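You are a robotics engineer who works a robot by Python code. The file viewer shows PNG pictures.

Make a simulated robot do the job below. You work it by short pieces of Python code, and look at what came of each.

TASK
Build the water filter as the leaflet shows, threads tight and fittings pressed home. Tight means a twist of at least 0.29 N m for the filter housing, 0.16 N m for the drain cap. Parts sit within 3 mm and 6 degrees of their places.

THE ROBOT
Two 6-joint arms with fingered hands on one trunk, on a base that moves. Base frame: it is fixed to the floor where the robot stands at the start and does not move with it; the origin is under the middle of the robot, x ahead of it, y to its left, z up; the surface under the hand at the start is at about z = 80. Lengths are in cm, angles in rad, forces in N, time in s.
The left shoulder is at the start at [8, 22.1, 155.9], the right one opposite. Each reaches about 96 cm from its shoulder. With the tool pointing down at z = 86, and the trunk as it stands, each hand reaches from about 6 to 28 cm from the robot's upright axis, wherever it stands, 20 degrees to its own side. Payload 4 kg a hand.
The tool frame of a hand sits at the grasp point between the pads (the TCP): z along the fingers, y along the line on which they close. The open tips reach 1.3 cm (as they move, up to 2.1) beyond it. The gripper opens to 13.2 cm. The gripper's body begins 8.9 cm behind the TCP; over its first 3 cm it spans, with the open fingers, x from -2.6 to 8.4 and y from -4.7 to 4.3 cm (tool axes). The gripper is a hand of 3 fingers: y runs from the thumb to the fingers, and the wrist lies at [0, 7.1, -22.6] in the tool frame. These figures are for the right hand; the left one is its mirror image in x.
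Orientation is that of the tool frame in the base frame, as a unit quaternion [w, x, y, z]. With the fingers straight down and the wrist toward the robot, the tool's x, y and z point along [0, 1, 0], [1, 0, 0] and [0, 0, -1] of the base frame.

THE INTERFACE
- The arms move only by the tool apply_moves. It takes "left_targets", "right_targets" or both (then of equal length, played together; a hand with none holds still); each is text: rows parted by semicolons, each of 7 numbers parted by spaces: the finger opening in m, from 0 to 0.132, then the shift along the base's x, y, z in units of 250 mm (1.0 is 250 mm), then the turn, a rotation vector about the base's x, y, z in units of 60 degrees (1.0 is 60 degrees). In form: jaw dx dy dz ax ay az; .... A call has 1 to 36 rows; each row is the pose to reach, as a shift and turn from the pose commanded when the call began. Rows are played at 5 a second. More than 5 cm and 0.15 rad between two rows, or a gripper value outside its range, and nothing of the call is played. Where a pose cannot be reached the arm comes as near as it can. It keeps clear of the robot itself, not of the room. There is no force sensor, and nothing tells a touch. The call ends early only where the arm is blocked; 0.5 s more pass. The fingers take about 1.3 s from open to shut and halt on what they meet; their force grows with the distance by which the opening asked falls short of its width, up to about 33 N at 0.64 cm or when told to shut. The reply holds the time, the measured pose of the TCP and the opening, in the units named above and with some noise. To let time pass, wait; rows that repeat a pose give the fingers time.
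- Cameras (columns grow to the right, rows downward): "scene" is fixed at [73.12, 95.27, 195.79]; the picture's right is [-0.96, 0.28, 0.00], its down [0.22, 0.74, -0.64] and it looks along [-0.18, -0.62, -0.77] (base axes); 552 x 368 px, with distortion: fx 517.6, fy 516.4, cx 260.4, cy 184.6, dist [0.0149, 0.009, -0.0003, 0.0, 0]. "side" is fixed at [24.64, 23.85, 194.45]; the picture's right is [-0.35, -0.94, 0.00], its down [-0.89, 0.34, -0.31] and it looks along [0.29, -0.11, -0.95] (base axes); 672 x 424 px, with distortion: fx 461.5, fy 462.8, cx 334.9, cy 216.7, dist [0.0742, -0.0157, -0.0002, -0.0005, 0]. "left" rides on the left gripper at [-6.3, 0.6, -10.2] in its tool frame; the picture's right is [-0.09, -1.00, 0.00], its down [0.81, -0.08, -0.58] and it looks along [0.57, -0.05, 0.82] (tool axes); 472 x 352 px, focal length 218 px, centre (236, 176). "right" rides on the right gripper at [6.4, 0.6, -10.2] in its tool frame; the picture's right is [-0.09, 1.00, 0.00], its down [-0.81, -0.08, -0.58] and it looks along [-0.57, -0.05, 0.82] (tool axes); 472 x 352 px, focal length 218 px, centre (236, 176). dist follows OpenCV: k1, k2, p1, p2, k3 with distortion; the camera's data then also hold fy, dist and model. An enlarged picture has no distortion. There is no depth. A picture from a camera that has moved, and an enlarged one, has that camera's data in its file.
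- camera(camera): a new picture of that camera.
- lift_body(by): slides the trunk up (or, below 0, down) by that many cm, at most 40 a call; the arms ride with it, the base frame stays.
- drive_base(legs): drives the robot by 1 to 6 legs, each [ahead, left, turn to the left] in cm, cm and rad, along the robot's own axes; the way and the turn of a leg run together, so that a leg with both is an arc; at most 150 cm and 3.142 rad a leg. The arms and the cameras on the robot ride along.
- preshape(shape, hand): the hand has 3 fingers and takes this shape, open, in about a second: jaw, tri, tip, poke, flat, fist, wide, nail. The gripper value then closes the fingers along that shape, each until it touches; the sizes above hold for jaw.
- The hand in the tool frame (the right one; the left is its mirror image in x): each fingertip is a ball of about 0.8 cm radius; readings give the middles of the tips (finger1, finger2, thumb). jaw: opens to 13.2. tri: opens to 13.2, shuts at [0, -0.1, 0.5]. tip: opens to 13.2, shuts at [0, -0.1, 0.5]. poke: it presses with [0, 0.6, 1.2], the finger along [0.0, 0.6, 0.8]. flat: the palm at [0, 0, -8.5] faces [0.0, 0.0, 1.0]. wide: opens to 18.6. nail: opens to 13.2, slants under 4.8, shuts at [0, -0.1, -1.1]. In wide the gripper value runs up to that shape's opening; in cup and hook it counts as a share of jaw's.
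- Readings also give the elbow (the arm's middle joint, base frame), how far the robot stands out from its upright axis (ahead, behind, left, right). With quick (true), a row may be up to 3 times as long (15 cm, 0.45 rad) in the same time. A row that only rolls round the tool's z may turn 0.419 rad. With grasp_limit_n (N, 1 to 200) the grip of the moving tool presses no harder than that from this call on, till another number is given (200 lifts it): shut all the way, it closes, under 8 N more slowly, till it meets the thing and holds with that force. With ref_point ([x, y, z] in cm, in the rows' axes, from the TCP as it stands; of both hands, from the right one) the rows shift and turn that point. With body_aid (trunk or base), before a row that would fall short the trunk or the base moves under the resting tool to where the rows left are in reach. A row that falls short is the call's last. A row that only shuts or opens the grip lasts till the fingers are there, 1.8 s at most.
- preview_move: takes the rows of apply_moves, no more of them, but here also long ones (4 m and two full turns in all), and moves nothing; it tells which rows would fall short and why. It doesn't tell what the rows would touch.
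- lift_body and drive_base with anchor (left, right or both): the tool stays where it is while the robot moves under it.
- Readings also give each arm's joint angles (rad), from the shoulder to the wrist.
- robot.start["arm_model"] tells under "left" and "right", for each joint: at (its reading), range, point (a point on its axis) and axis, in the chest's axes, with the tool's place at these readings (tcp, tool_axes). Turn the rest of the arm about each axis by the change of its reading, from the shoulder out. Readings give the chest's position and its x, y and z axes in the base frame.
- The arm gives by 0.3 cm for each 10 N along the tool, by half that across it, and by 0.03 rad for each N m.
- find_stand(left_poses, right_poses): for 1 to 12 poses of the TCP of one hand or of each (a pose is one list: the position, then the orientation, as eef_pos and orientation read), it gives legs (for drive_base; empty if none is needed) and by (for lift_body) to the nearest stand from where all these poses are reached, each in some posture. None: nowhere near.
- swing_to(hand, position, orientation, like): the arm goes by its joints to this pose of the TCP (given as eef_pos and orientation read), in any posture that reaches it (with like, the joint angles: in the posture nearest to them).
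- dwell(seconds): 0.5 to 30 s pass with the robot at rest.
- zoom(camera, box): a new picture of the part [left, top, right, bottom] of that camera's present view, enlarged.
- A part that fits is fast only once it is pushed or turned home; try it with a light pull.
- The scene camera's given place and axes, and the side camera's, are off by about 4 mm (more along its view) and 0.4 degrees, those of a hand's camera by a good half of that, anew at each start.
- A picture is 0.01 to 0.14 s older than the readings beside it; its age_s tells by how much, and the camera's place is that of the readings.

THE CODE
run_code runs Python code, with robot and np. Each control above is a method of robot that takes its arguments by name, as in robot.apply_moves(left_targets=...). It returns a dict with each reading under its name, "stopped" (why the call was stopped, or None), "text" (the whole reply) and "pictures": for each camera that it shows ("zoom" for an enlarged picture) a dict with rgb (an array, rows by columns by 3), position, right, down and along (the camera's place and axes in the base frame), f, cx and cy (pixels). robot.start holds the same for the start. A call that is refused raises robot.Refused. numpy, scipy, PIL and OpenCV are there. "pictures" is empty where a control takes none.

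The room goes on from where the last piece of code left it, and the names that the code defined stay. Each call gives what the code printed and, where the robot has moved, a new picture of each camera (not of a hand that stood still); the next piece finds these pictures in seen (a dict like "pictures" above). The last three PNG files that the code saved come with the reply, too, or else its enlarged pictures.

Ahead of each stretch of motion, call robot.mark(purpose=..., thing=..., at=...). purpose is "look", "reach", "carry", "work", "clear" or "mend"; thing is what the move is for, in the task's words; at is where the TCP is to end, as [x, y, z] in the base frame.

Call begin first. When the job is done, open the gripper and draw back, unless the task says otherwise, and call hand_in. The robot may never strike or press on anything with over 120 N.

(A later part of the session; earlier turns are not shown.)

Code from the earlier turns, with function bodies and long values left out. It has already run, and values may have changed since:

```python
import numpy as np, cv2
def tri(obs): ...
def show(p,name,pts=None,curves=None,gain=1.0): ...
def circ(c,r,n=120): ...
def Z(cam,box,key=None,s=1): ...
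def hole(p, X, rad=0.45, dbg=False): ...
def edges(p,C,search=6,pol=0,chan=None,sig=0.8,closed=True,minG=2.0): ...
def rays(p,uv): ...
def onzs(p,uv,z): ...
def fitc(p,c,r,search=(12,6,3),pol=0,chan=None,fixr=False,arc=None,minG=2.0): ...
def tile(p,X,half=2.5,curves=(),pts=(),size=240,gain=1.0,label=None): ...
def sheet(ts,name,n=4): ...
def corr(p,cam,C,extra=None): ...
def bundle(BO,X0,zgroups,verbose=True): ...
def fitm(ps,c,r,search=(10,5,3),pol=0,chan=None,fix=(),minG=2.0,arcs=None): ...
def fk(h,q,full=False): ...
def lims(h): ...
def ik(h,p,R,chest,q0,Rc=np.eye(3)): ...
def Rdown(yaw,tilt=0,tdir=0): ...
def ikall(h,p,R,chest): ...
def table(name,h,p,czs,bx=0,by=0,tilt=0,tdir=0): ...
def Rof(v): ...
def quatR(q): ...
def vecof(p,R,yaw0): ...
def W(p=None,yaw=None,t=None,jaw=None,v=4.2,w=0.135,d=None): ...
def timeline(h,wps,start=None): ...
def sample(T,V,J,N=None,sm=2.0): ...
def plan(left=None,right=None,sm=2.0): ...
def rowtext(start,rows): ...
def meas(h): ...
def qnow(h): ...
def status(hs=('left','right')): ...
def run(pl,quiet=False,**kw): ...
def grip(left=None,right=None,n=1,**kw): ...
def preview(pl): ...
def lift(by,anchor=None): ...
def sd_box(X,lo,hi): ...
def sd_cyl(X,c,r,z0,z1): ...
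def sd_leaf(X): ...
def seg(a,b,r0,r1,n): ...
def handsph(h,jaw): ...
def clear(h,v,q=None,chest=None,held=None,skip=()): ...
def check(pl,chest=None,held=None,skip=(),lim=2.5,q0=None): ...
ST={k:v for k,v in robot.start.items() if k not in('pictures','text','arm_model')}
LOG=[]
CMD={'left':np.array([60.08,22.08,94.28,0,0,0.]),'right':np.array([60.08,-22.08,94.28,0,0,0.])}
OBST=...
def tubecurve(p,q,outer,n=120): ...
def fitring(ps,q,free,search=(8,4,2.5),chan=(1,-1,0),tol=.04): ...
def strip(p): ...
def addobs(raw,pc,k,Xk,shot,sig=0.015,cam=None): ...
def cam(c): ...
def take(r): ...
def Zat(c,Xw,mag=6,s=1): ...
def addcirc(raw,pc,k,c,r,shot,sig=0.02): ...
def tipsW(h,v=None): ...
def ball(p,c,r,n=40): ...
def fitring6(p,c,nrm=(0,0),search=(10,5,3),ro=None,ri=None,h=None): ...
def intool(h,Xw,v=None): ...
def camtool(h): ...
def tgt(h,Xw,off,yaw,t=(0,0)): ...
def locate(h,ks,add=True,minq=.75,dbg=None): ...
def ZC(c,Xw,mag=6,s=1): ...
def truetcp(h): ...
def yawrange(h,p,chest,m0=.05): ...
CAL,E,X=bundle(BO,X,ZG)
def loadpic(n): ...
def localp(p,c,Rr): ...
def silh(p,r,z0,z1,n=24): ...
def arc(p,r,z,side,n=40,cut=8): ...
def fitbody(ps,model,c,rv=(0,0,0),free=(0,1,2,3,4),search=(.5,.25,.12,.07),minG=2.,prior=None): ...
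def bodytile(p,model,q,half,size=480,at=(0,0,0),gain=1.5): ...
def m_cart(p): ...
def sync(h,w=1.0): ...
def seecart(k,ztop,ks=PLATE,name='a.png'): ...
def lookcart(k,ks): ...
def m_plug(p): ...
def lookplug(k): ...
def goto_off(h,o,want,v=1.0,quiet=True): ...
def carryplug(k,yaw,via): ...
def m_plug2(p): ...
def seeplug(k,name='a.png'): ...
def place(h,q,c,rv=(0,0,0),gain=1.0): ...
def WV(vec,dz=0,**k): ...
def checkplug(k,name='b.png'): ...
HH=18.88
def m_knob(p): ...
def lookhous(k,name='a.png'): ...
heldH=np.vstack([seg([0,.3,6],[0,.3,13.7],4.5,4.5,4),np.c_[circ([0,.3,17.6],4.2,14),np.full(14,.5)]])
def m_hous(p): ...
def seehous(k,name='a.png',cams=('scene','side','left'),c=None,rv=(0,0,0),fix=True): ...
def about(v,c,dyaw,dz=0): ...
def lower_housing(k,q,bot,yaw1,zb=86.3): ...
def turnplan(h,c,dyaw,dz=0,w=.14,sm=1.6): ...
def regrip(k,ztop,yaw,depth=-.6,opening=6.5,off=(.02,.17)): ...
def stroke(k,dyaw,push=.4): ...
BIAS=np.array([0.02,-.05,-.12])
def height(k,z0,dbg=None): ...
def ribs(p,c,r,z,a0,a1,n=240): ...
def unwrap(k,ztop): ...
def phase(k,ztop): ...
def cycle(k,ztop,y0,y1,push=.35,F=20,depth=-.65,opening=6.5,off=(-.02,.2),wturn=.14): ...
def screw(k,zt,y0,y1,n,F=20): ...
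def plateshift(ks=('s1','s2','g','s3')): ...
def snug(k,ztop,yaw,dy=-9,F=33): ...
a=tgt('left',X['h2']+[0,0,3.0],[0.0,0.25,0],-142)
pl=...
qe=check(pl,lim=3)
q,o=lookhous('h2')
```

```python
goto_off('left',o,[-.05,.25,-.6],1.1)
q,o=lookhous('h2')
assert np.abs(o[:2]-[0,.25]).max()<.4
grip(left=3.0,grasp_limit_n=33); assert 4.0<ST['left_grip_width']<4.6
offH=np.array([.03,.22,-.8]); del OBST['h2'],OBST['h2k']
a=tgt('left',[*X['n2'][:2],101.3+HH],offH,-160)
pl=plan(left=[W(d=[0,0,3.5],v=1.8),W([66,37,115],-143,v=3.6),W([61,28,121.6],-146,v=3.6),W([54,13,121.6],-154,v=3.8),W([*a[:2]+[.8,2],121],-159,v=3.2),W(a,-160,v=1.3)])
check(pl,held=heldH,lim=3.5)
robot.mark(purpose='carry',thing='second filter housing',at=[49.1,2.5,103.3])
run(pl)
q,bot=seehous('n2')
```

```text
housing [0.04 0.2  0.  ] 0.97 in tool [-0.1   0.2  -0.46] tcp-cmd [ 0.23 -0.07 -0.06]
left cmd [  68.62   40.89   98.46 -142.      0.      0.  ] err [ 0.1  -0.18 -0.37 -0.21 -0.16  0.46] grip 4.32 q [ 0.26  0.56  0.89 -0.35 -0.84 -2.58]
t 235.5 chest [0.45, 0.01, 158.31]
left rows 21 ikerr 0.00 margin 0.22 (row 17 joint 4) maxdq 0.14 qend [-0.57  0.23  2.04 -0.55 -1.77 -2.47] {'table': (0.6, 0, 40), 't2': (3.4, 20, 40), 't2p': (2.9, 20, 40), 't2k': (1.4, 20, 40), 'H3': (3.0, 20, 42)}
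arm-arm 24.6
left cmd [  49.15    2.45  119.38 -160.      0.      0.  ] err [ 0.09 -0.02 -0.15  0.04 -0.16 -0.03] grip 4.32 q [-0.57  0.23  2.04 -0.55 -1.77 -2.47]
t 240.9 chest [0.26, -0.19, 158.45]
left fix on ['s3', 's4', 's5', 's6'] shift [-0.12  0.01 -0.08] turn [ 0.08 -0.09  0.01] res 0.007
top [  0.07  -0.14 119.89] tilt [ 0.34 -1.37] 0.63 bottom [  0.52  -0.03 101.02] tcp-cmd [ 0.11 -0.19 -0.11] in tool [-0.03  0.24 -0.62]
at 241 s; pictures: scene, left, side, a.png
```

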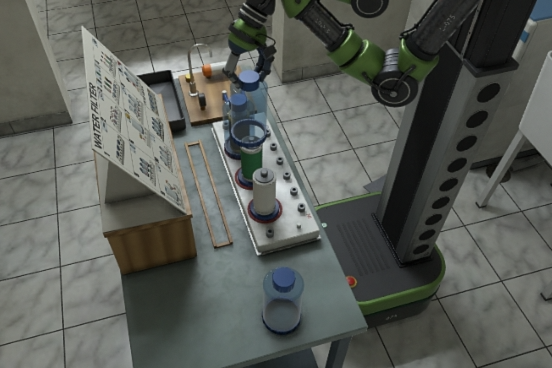

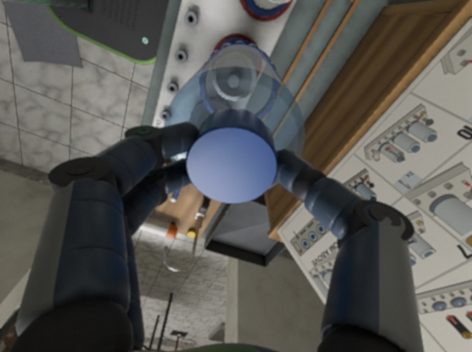

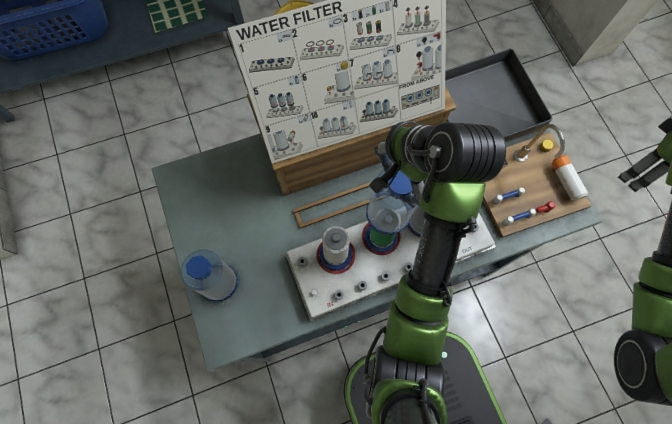

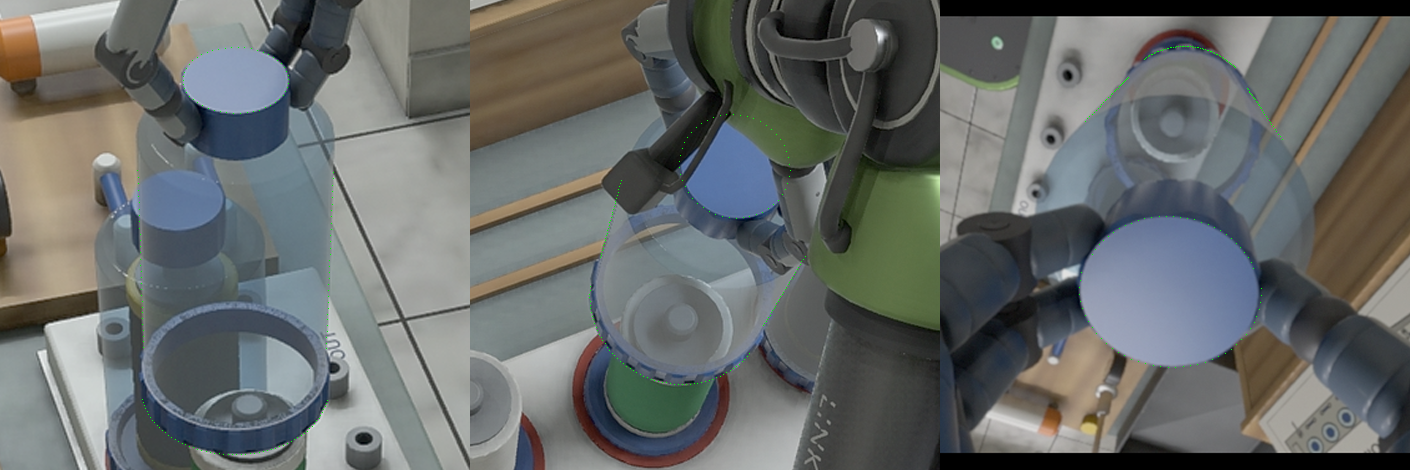

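```python
ch=np.array(ST['chest position'])
def lim_yaw(k,z,m0=.045):
    q=qnow('left'); ok=[]
    for y in np.arange(-150,-60,1.):
        q,e,m=ik('left',[*X[k][:2],z],Rdown(y),ch,q)
        if m.min()<m0: break
        hi=y
    q=qnow('left')
    for y in np.arange(-150,-230,-1.):
        q,e,m=ik('left',[*X[k][:2],z],Rdown(y),ch,q)
        if m.min()<.14: break
        lo=y
    return hi,lo
for k in('n1','n2','n3'): print(k,lim_yaw(k,104.6),lim_yaw(k,103.6),lim_yaw(k,102.6))
pl=lower_housing('n2',q,bot,lim_yaw('n2',104.6)[0]-2)
run(pl)
q,bot=seehous('n2')
```

```text
n1 (np.float64(-93.0), np.float64(-177.0)) (np.float64(-91.0), np.float64(-177.0)) (np.float64(-89.0), np.float64(-178.0))
n2 (np.float64(-105.0), np.float64(-192.0)) (np.float64(-102.0), np.float64(-192.0)) (np.float64(-100.0), np.float64(-192.0))
n3 (np.float64(-108.0), np.float64(-204.0)) (np.float64(-105.0), np.float64(-204.0)) (np.float64(-102.0), np.float64(-204.0))
left rows 12 ikerr 0.00 margin 0.07 (row 11 joint 4) maxdq 0.12 qend [-0.58  0.24  1.56 -0.69 -1.93 -1.5 ] {}
arm-arm 23.9
left cmd [  48.83    2.59  104.66 -107.     -1.3     0.55] err [-0.02  0.05 -0.17  0.09  0.25  0.18] grip 4.28 q [-0.58  0.24  1.58 -0.7  -1.94 -1.5 ]
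t 243.8 chest [0.27, -0.18, 158.45]
left fix on ['s5', 's6', 'rf'] shift [-0.08 -0.03 -0.02] turn [ 0.06  0.   -0.  ] res 0.004
top [ -0.17   0.   105.11] tilt [0.42 0.19] 0.59 bottom [-0.24  0.14 86.23] tcp-cmd [ 0.05 -0.06 -0.05] in tool [-0.04  0.21 -0.49]
at 244 s; pictures: scene, left, side, a.png
```

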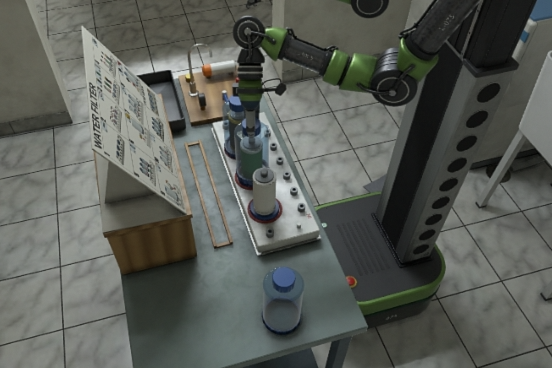

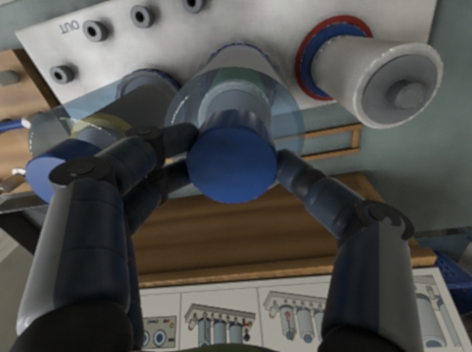

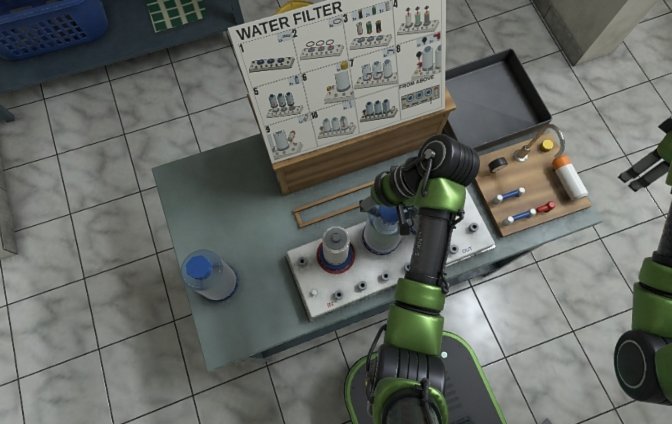

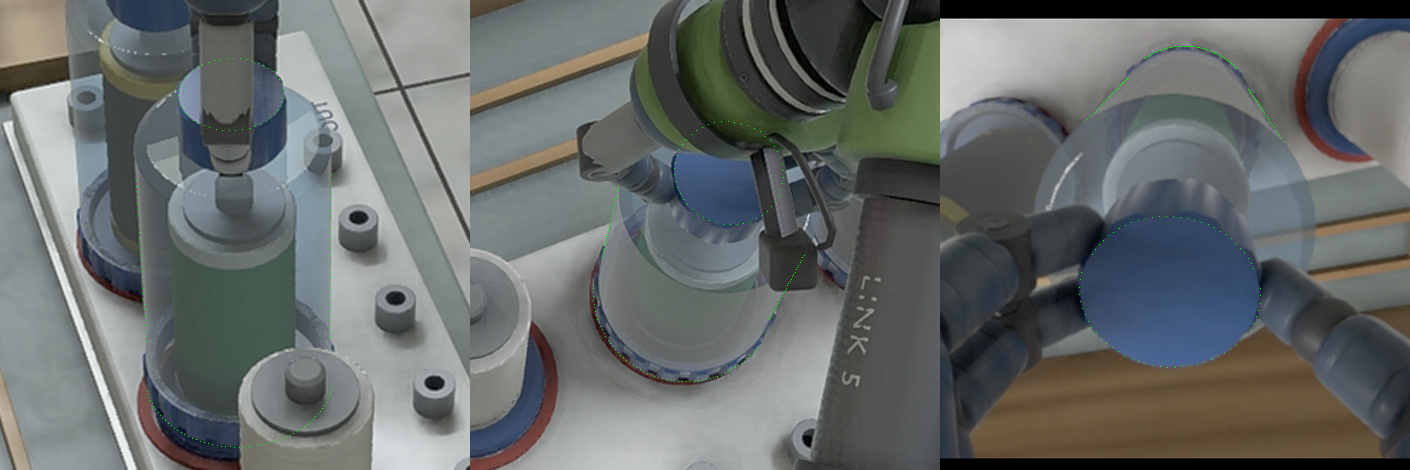

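```python
v=place('left',q,[*X['n2'][:2],104.2],gain=.7)
run(plan(left=[WV(v,.5,v=.4,w=.01),WV(v,-.4,v=.4)],sm=1.2))
q,bot=seehous('n2')
assert np.abs(bot[:2]-X['n2'][:2]).max()<.2 and bot[2]<85.5
robot.mark(purpose='work',thing='second filter housing',at=[49.1,2.4,103])
run(turnplan('left',X['n2'],-192-CMD['left'][3],0))
zt,s=height('n2',104.15,'b.png'); print(zt,s,phase('n2',zt))
```

```text
left cmd [  49.      2.58  103.35 -107.     -1.59    0.42] err [ 0.04  0.06  0.33  0.21  0.01 -0.18] grip 4.28 q [-0.58  0.23  1.55 -0.68 -1.91 -1.48]
t 244.9 chest [0.06, -0.24, 158.38]
left fix on ['s5', 's6', 'rf'] shift [-0.04  0.   -0.01] turn [ 0.03 -0.04  0.05] res 0.005
top [ -0.01  -0.01 104.2 ] tilt [ 0.21 -0.06] 0.51 bottom [ 0.01  0.06 85.32] tcp-cmd [-0.03 -0.03  0.27] in tool [ 0.04  0.23 -0.57]
left cmd [  49.19    2.32  103.35 -192.      0.28    1.62] err [ 0.13 -0.01  0.16  0.39  0.21 -0.04] grip 4.27 q [-0.49  0.04  1.79 -0.19 -1.19 -2.85]
t 247.9 chest [0.03, -0.22, 158.36]
104.122 0.96 (2.5, 13.1)
at 248 s; pictures: scene, left, side, a.png, b.png
```

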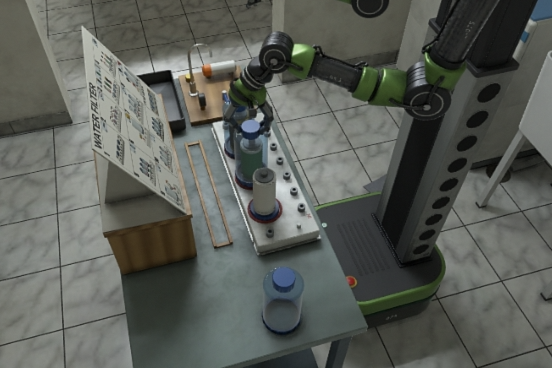

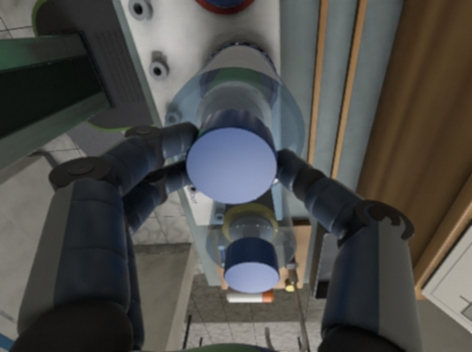

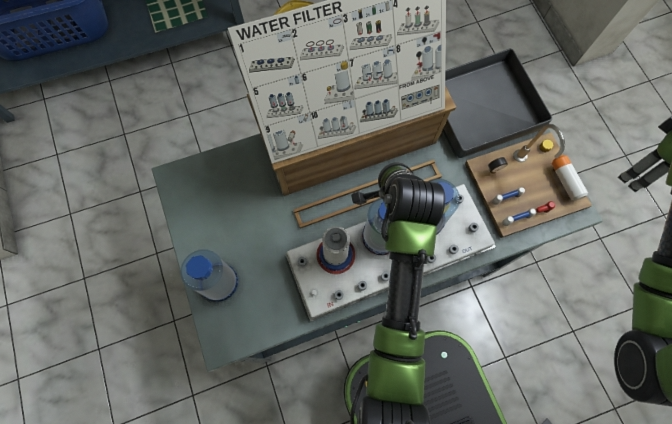

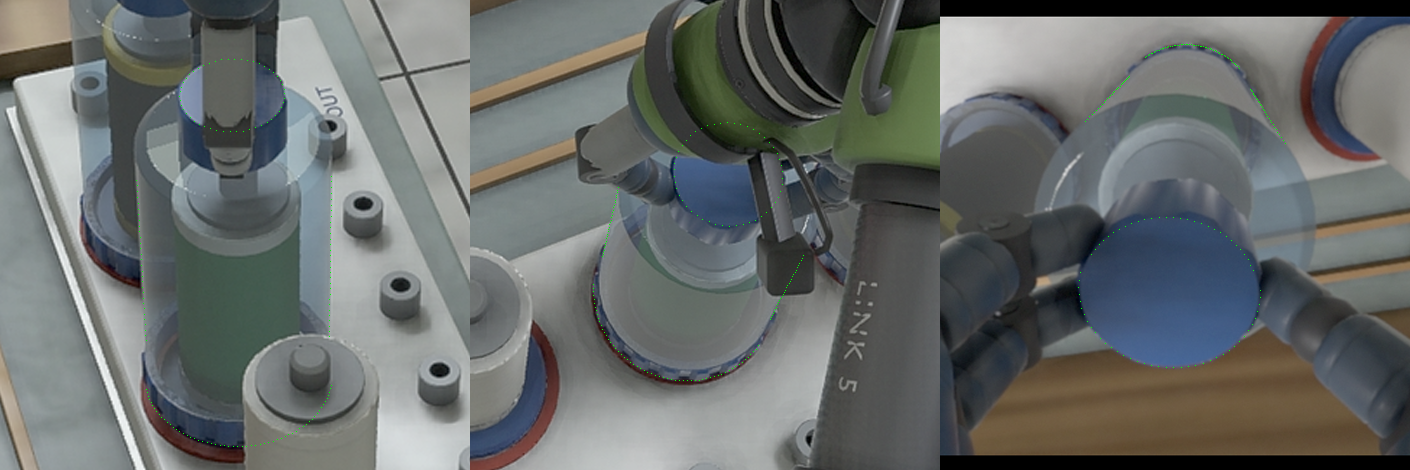

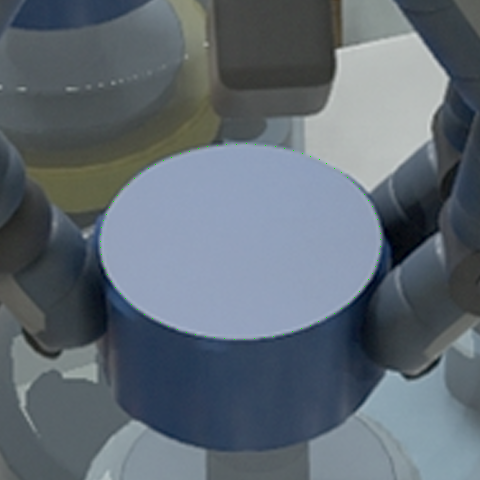

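```python
zt=screw('n2',zt,-103,-193,4)
zt=screw('n2',zt,-101,-193,4) if zt>103.65 and zt<103.8 else zt
print(zt)
```

```text
turned -90 top 104.014 0.94 phase (12.2, 12.2) err [-0.05  0.03  0.08  0.02  0.14 -0.18] grip 4.26 t 255.1
turned -90 top 103.926 0.94 phase (2.5, 10.3) err [ 0.06  0.07  0.03 -0.07  0.14 -0.18] grip 4.15 t 262.5
turned -90 top 103.829 0.94 phase (12.2, 11.9) err [ 0.14  0.03  0.02 -0.07  0.27  0.21] grip 4.2 t 269.9
turned -90 top 103.73 0.94 phase (3.0, 9.6) err [ 0.07  0.    0.07  0.25  0.16 -0.02] grip 4.18 t 277.2
turned -92 top 103.62 0.94 phase (10.9, 10.9) err [ 0.05 -0.01  0.02  0.18  0.16 -0.02] grip 4.21 t 284.8
turned -92 top 103.527 0.94 phase (18.1, 8.6) err [ 0.21 -0.05 -0.04  0.25  0.25  0.05] grip 4.13 t 292.3
turned -92 top 103.421 0.96 phase (6.8, 9.9) err [-0.05 -0.21  0.    0.09  0.43  0.2 ] grip 4.08 t 299.8
turned -92 top 103.325 0.96 phase (13.9, 8.4) err [ 0.18 -0.03  0.09  0.09 -0.07  0.09] grip 4.09 t 307.4
103.325
at 307 s; pictures: scene, left, side, 770_zoom.png, 771_zoom.png, 772_zoom.png
```

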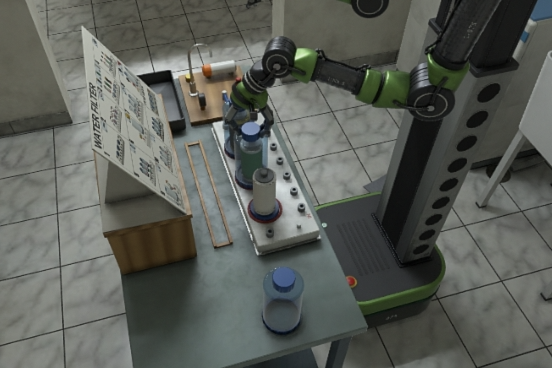

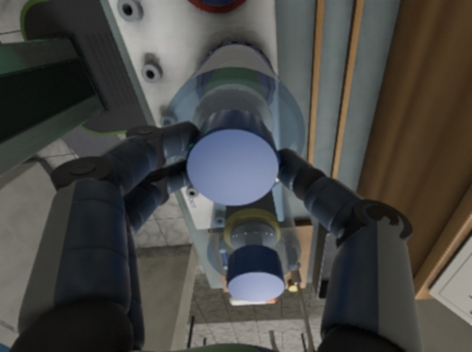

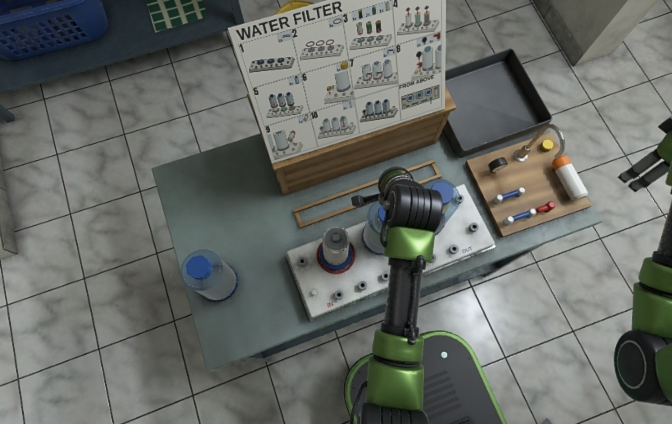

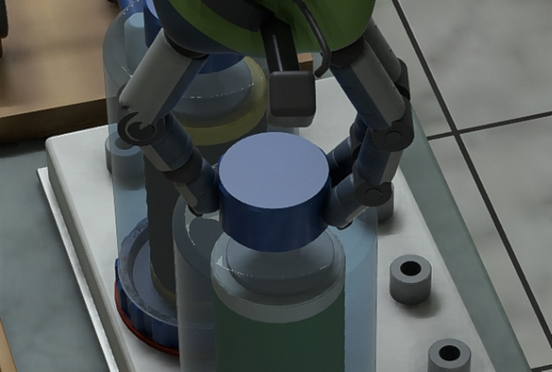

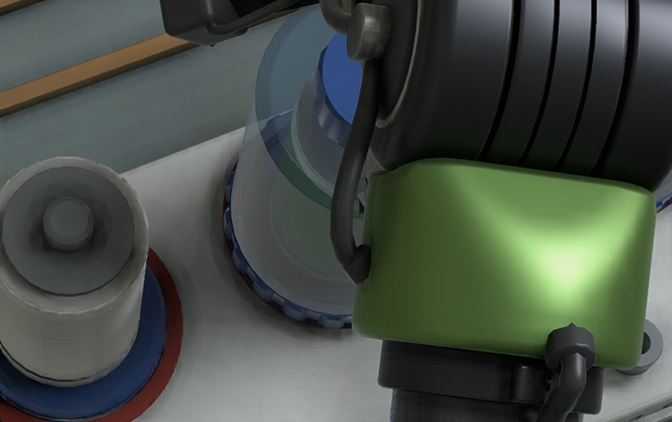

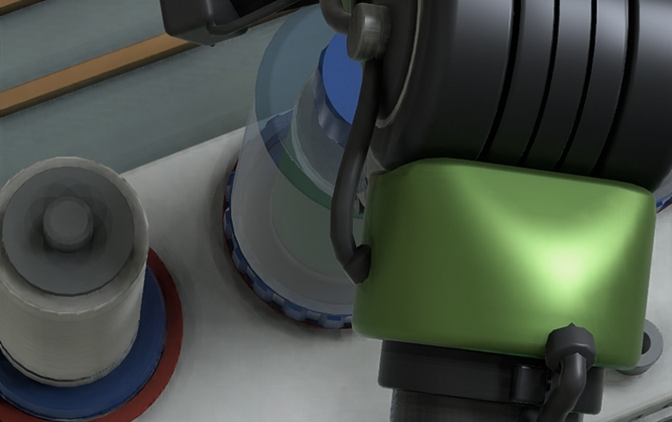

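```python
def finish(k,zt,y0,first,ymin):
    zt=cycle(k,zt,y0,y0-first,F=33,push=.25,wturn=.11)
    while meas('left')[3]-CMD['left'][3]<1.15 and CMD['left'][3]-5>=ymin:
        e=meas('left')[3]-CMD['left'][3]; st=7 if e<.45 else 4.5
        run(plan(left=[WV(about(CMD['left'],X[k],-st),w=.07)],sm=1),quiet=True)
        print(CMD['left'][3].round(),'err',meas('left')-CMD['left'],'phase',phase(k,zt),height(k,zt))
    return zt
zt=screw('n2',zt,-128,-193,1)
zt=finish('n2',zt,-125,42,-194)
```

```text
turned -65 top 103.249 0.96 phase (10.4, 10.5) err [ 0.05  0.08 -0.08  0.18  0.09  0.07] grip 4.12 t 313.5
turned -42 top 103.215 0.99 phase (12.9, 11.8) err [ 0.03 -0.05 -0.09  1.13  0.3   0.2 ] grip 4.2 t 319.3
-172.0 err [ 0.02 -0.05 -0.09  1.32 -0.03  0.32] phase (10.1, 11.8) (np.float64(103.213), 1.0)
at 320 s; pictures: scene, left, side, 781_zoom.png, 783_zoom.png, 784_zoom.png
```

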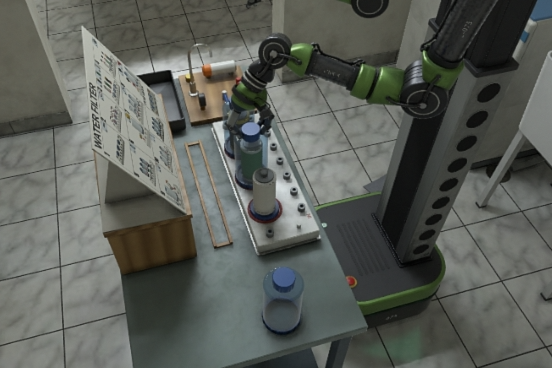

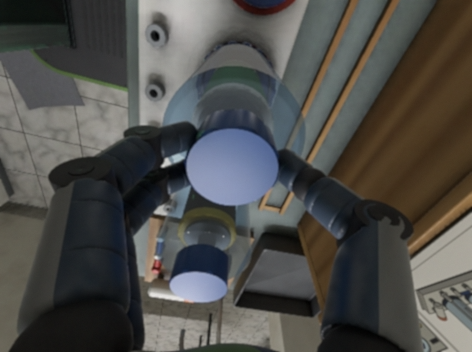

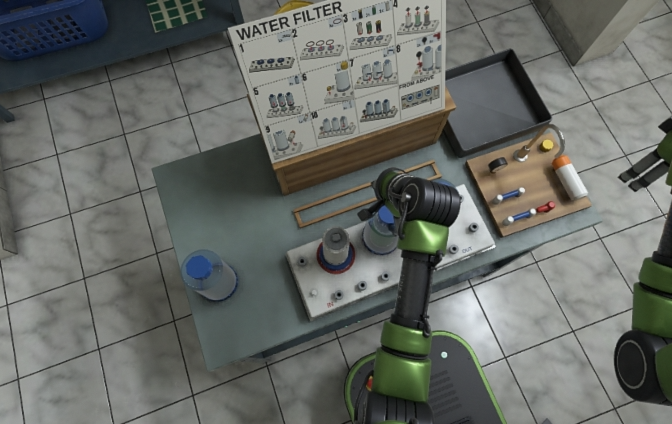

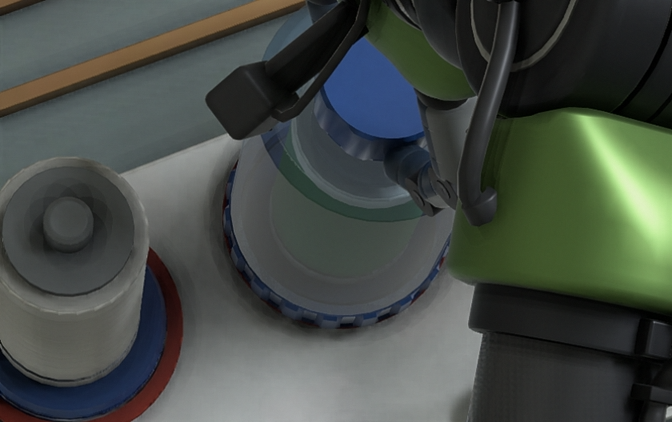

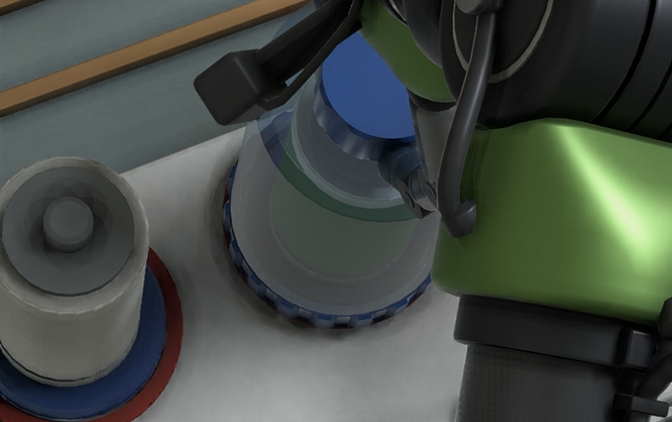

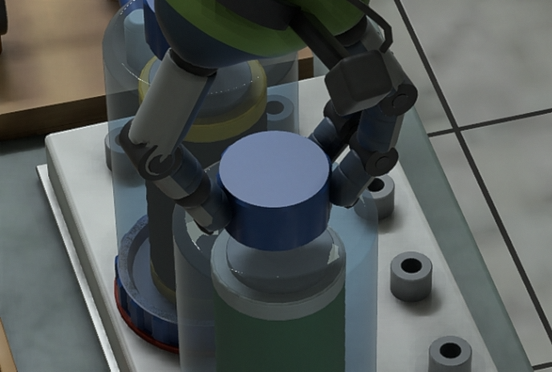

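```python
OBST['H2']=('cyl',X['n2'],4.5,84,100.8); OBST['H2c']=('cyl',X['n2'],4.75,84,86); OBST['H2k']=('cyl',X['n2'],2.45,100,103.25)
robot.mark(purpose='clear',thing='second filter housing',at=[49.1,2.4,107.5])
grip(left=7.2,quiet=True)
a=tgt('left',X['h3']+[0,0,3.0],[0.0,0.25,0],-134)
pl=plan(left=[W(d=[0,0,5],v=1.8),W([51,22,107.5],-152,v=4),W([*a[:2]+[-.4,-3.5],106],-136,v=3.8),W([*a[:2],104],-134,v=2),W(a,v=1.3)])
qe=check(pl,lim=3)
robot.mark(purpose='reach',thing='third filter housing',at=[53.3,43.7,98.3])
run(pl)
q,o=lookhous('h3'); print(phase('n2',103.2),height('n2',103.2))
```

```text
left rows 19 ikerr 0.00 margin 0.30 (row 15 joint 5) maxdq 0.09 qend [ 0.39  0.16  1.59 -0.29 -1.11 -2.68] {'h3k': (2.3, 18, 0), 'H2': (0.7, 0, 0), 'H2k': (1.1, 0, 1)}
arm-arm 25.1
left cmd [  53.34   43.67  101.86 -134.      0.      0.  ] err [ 0.03 -0.17 -0.14  0.06 -0.13  0.3 ] grip 7.07 q [ 0.39  0.15  1.61 -0.29 -1.12 -2.68]
t 326.6 chest [0.34, 0.0, 158.36]
housing [0.01 0.14 0.  ] 0.68 in tool [-0.26  0.15  2.96] tcp-cmd [ 0.13 -0.11 -0.04]
(10.5, 10.9) (np.float64(103.213), 0.97)
at 327 s; pictures: scene, left, side, a.png
```

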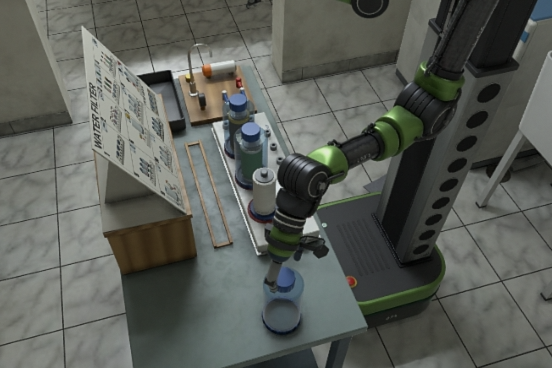

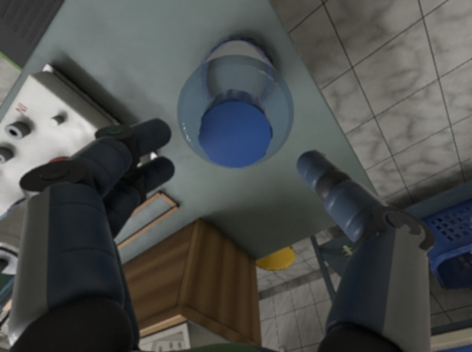

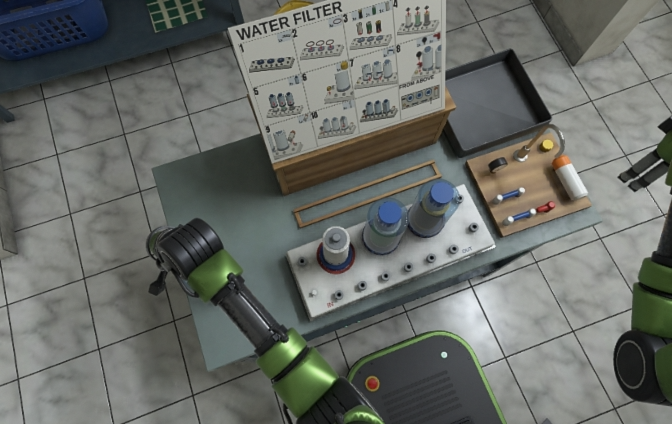

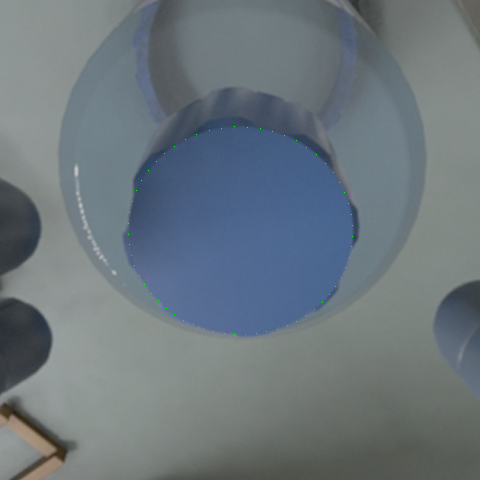

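```python
DR={c:ZC(c,[41.5,22.4,84.6]) for c in('side','scene')}
goto_off('left',o,[-.08,.22,-.65],1.1)
q,o=lookhous('h3')
assert np.abs(o[:2]-[0,.25]).max()<.4
grip(left=3.0,grasp_limit_n=33); assert 4.0<ST['left_grip_width']<4.6
offH=np.array([.0,.22,-.7]); del OBST['h3'],OBST['h3k']
a=tgt('left',[*X['n1'][:2],101.3+HH],offH,-150)
pl=plan(left=[W(d=[0,0,3.5],v=1.8),W([53,39,115],-137,v=3.6),W([52,30,121.2],-143,v=3.6),W([*a[:2]+[.4,2],121],-149,v=3.4),W(a,-150,v=1.3)])
check(pl,held=heldH,lim=3.5)
robot.mark(purpose='carry',thing='third filter housing',at=[48.9,14.4,103.3])
run(pl)
q,bot=seehous('n1')
sheet([tile(p,[41.5,22.4,84.6],2.5,size=500,pts=[[41.5,22.4,84.6]]) for p in DR.values()],'b.png')
```

```text
housing [0.05 0.21 0.  ] 0.88 in tool [-0.13  0.23 -0.81] tcp-cmd [ 0.21 -0.07 -0.2 ]
left cmd [  53.26   43.85   98.25 -134.      0.      0.  ] err [ 0.1  -0.18 -0.22  0.06 -0.34  0.38] grip 4.19 q [ 0.39  0.15  1.5  -0.31 -1.02 -2.65]
t 329.9 chest [0.36, 0.01, 158.35]
left rows 17 ikerr 0.00 margin 0.21 (row 13 joint 4) maxdq 0.10 qend [-0.31  0.13  2.17 -0.51 -1.77 -2.55] {'table': (0.4, 0, 40), 't1p': (3.0, 16, 40), 't1k': (1.5, 16, 40), 'H2': (2.9, 16, 42)}
arm-arm 28.2
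left cmd [  48.9    14.43  119.48 -150.      0.      0.  ] err [ 0.2  -0.13 -0.16  0.1  -0.16 -0.04] grip 4.18 q [-0.31  0.13  2.18 -0.5  -1.77 -2.55]
t 334.5 chest [0.22, -0.23, 158.42]
left fix on ['s1', 's2', 's3', 's4', 'g'] shift [-0.12 -0.07 -0.11] turn [ 0.02 -0.13 -0.02] res 0.006
top [  0.01   0.03 120.17] tilt [ 0.22 -1.1 ] 0.46 bottom [  0.37   0.1  101.29] tcp-cmd [ 0.15 -0.03 -0.23] in tool [-0.12  0.31 -0.92]
at 335 s; pictures: scene, left, side, a.png, b.png
```

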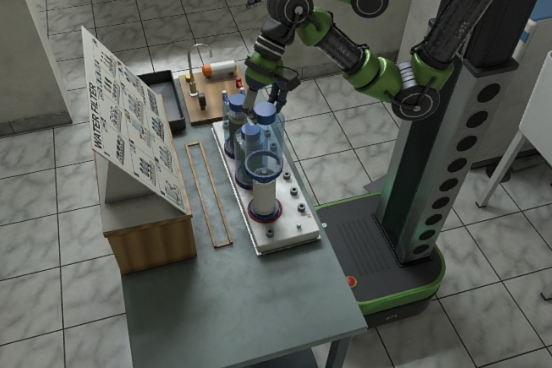

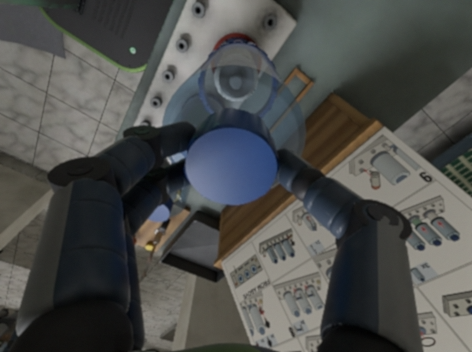

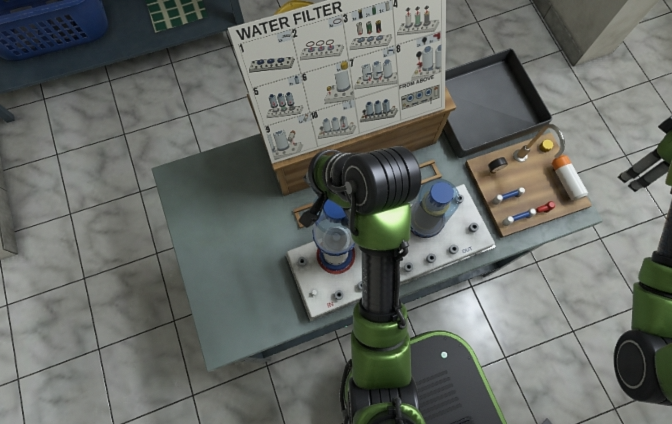

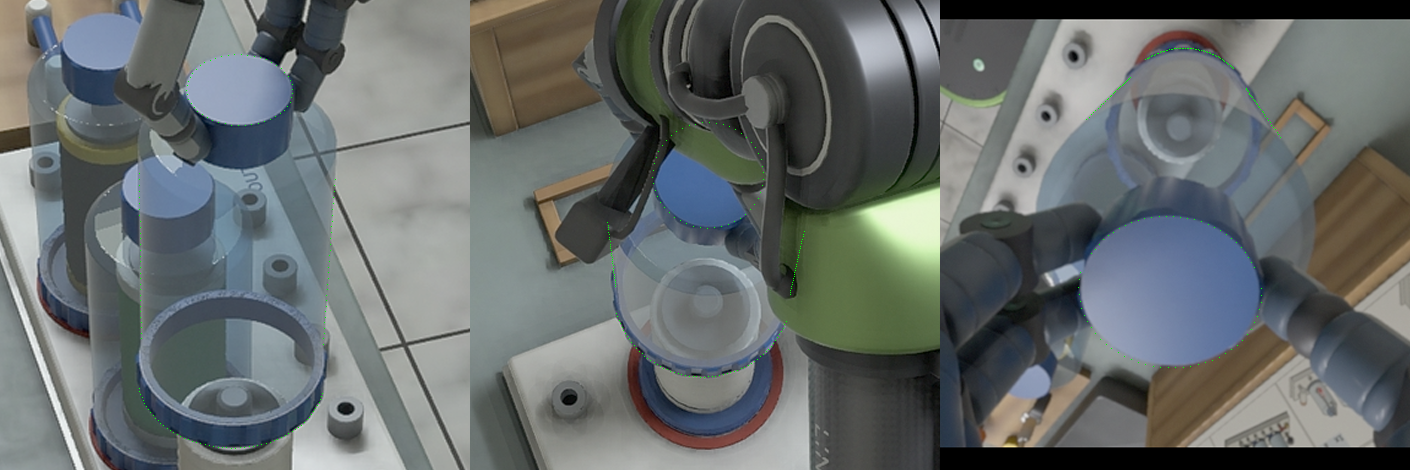

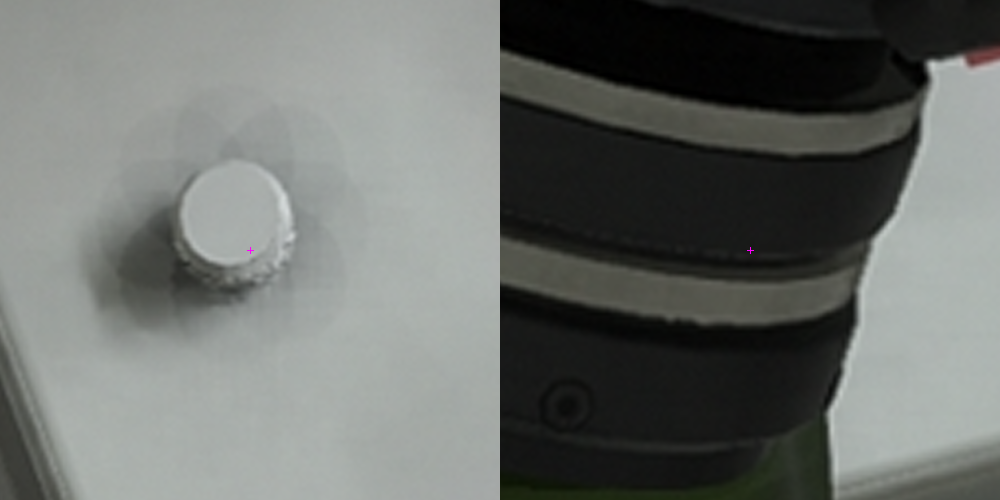

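```python
DR={c:ZC(c,[41.7,22.5,84.8]) for c in('side','scene')}; DR['left']=ZC('left',[41.7,22.5,84.8],6)
pl=lower_housing('n1',q,bot,-96)
run(pl)
q,bot=seehous('n1')
```

```text
left rows 12 ikerr 0.00 margin 0.08 (row 11 joint 4) maxdq 0.12 qend [-0.33  0.13  1.7  -0.71 -1.92 -1.57] {}
arm-arm 28.0
left cmd [ 48.75  14.5  104.48 -96.    -1.02   0.47] err [ 0.15 -0.06 -0.12 -0.07  0.12 -0.19] grip 4.18 q [-0.34  0.13  1.71 -0.71 -1.93 -1.56]
t 337.3 chest [0.24, -0.24, 158.42]
left fix on ['g'] shift [-0.02  0.01 -0.  ] turn [ 0.01  0.01 -0.  ] res 0.000
top [  0.01  -0.22 105.11] tilt [0.28 0.32] 0.47 bottom [-0.1  -0.13 86.23] tcp-cmd [ 0.08 -0.13 -0.16] in tool [-0.08  0.3  -0.77]
at 337 s; pictures: scene, left, side, a.png
```

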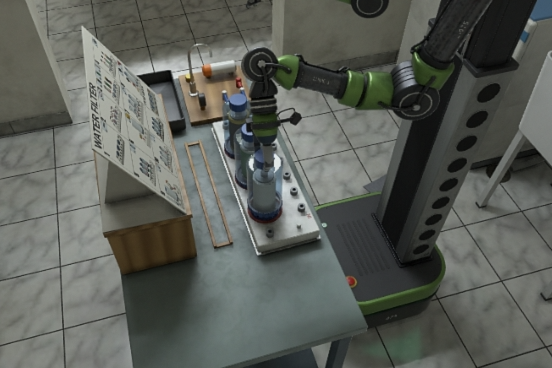

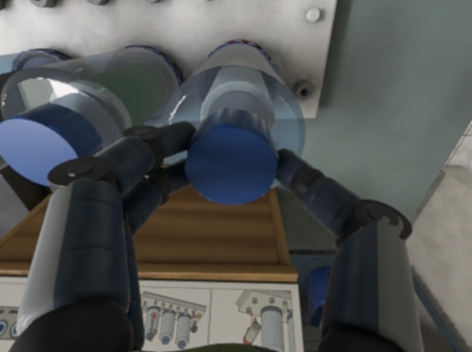

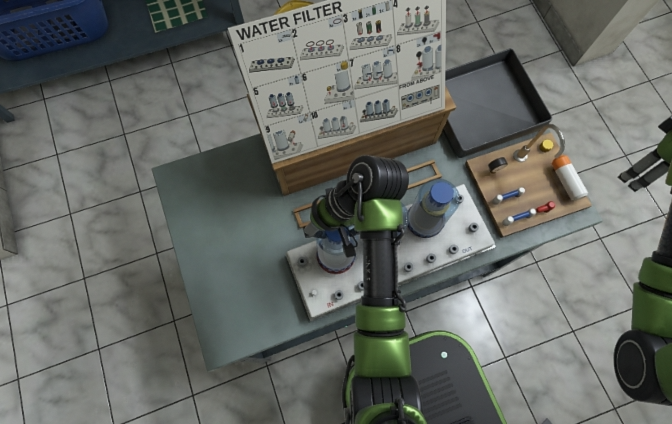

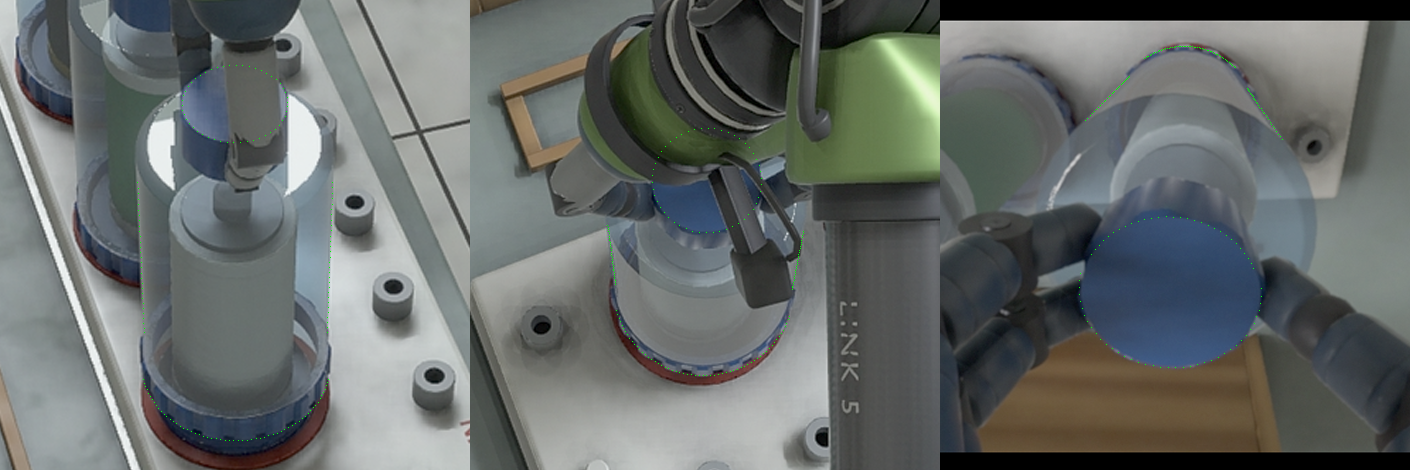

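```python
v=place('left',q,[*X['n1'][:2],104.2],gain=.7)
run(plan(left=[WV(v,.5,v=.4,w=.01),WV(v,-.4,v=.4)],sm=1.2))
q,bot=seehous('n1')
assert np.abs(bot[:2]-X['n1'][:2]).max()<.2 and bot[2]<85.5
robot.mark(purpose='work',thing='third filter housing',at=[48.8,14.3,103])
run(turnplan('left',X['n1'],-178-CMD['left'][3],0))
zt,s=height('n1',104.15,'b.png'); print(zt,s,phase('n1',zt))
```

```text
left cmd [ 48.74  14.72 103.18 -96.    -1.22   0.24] err [ 0.15 -0.07  0.27  0.04  0.09  0.05] grip 4.16 q [-0.34  0.12  1.69 -0.7  -1.9  -1.55]
t 338.6 chest [0.32, -0.29, 158.45]
left fix on ['g'] shift [-0.06 -0.07 -0.04] turn [ 0.04 -0.04 -0.03] res 0.002
top [ -0.01  -0.04 104.21] tilt [ 0.1 -0. ] 0.46 bottom [-0.01 -0.01 85.33] tcp-cmd [ 0.05 -0.23  0.3 ] in tool [-0.07  0.24 -0.73]
left cmd [  49.11   14.34  103.18 -178.      0.07    1.24] err [-0.15 -0.    0.03 -0.06 -0.09  0.05] grip 4.11 q [-0.23 -0.07  1.9  -0.18 -1.18 -2.87]
t 341.5 chest [0.17, -0.12, 158.34]
104.125 0.99 (17.4, 3.5)
at 342 s; pictures: scene, left, side, a.png, b.png
```

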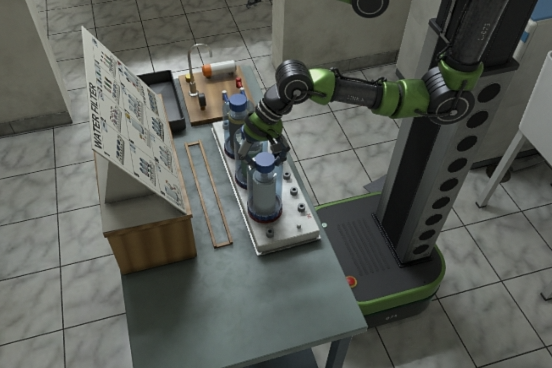

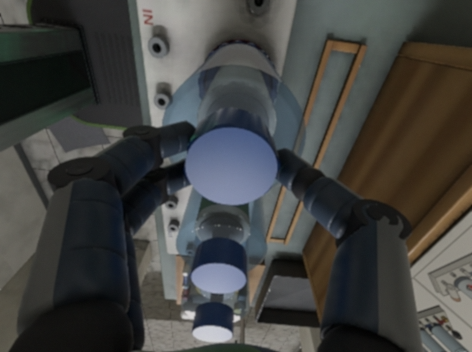

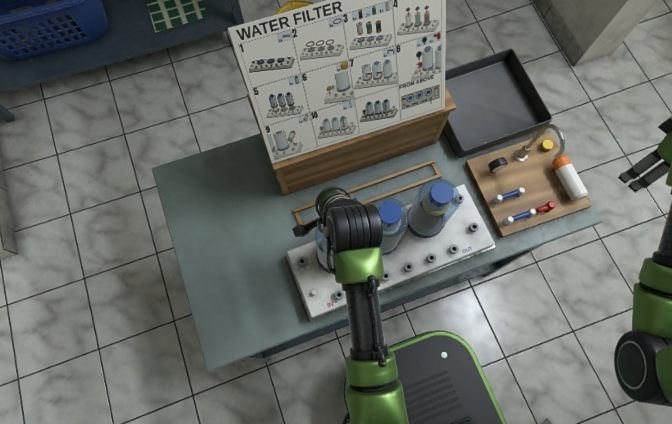

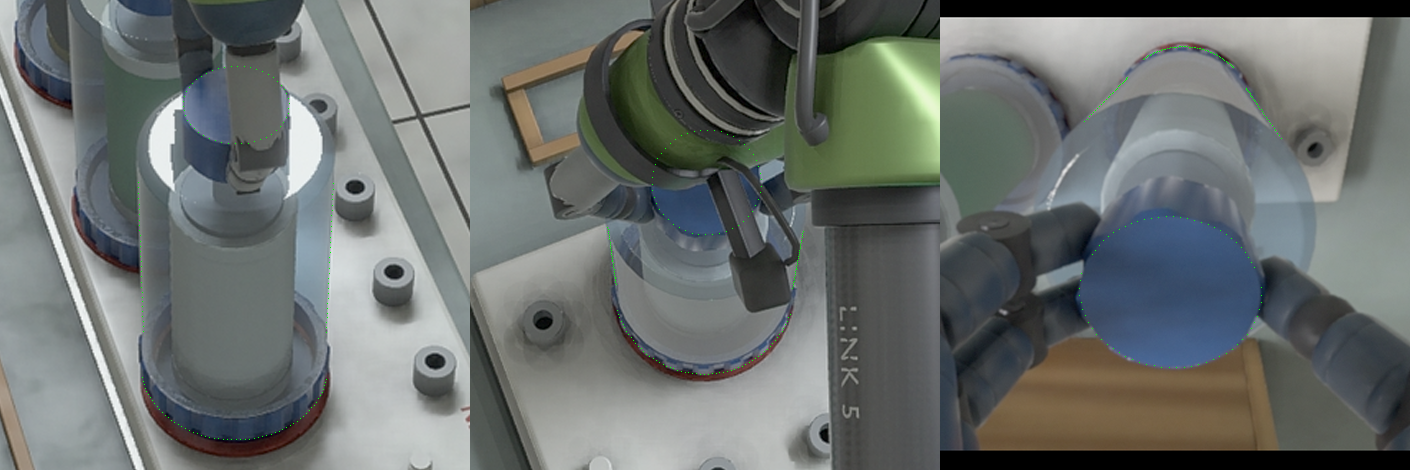

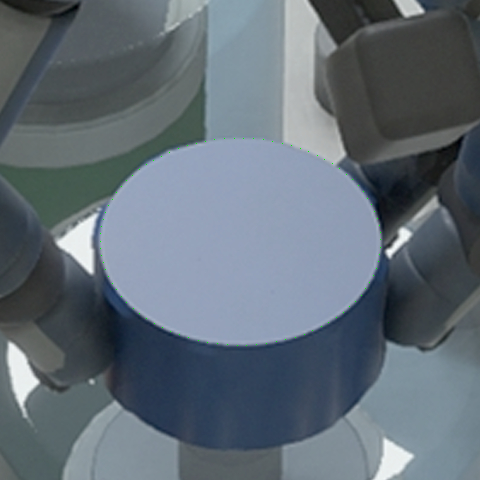

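```python
def phase(k,ztop):
    cn='scene' if k=='n1' else 'side'
    c=np.r_[X[k][:2],ztop]; p=ZC(cn,c-[0,0,18],6); a=np.degrees(np.arctan2(p['position'][1]-c[1],p['position'][0]-c[0]))
    B=ribs(p,c,4.6,ztop-HH+np.linspace(.3,.1,5),a-40,a+40,320).mean(0); t=np.radians(np.linspace(a-40,a+40,320))
    z=np.sum((B-B.mean())*np.exp(1j*18*t)); return round(float(np.degrees(np.angle(z))/18%20),1),round(float(abs(z)/320),1)
print(phase('n1',zt))
zt=screw('n1',zt,-92,-178,4)
if 103.68<zt<103.8: zt=screw('n1',zt,-90,-178,5)
print(zt)
```

```text
(18.0, 5.0)
turned -86 top 104.037 0.99 phase (12.9, 5.2) err [-0.11  0.02 -0.06 -0.06 -0.    0.16] grip 4.15 t 348.8
turned -86 top 103.941 0.94 phase (7.5, 5.2) err [ 0.04 -0.08 -0.03  0.11  0.08 -0.08] grip 4.22 t 356.0
turned -86 top 103.84 0.96 phase (1.3, 5.2) err [ 0.08  0.01 -0.08  0.11  0.16  0.17] grip 4.16 t 363.1
turned -86 top 103.748 0.94 phase (15.3, 4.8) err [ 0.07  0.03 -0.03  0.27  0.24  0.09] grip 4.22 t 370.3
turned -88 top 103.655 0.94 phase (7.3, 4.9) err [ 0.01  0.14  0.01 -0.06  0.08  0.24] grip 4.23 t 377.5
turned -88 top 103.557 0.96 phase (19.7, 4.8) err [ 0.11  0.04 -0.03  0.27  0.32  0.01] grip 4.23 t 384.7
turned -88 top 103.457 0.98 phase (12.4, 4.5) err [ 0.12 -0.02 -0.02  0.11  0.32  0.01] grip 4.33 t 391.8
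turned -88 top 103.356 0.96 phase (5.2, 4.6) err [ 0.04 -0.15 -0.16 -0.22 -0.    0.16] grip 4.19 t 399.0
turned -88 top 103.259 0.93 phase (17.9, 4.5) err [-0.04 -0.   -0.03  0.11  0.16  0.17] grip 4.19 t 406.1
103.259
at 406 s; pictures: scene, left, side, 870_zoom.png, 871_zoom.png, 872_zoom.png
```

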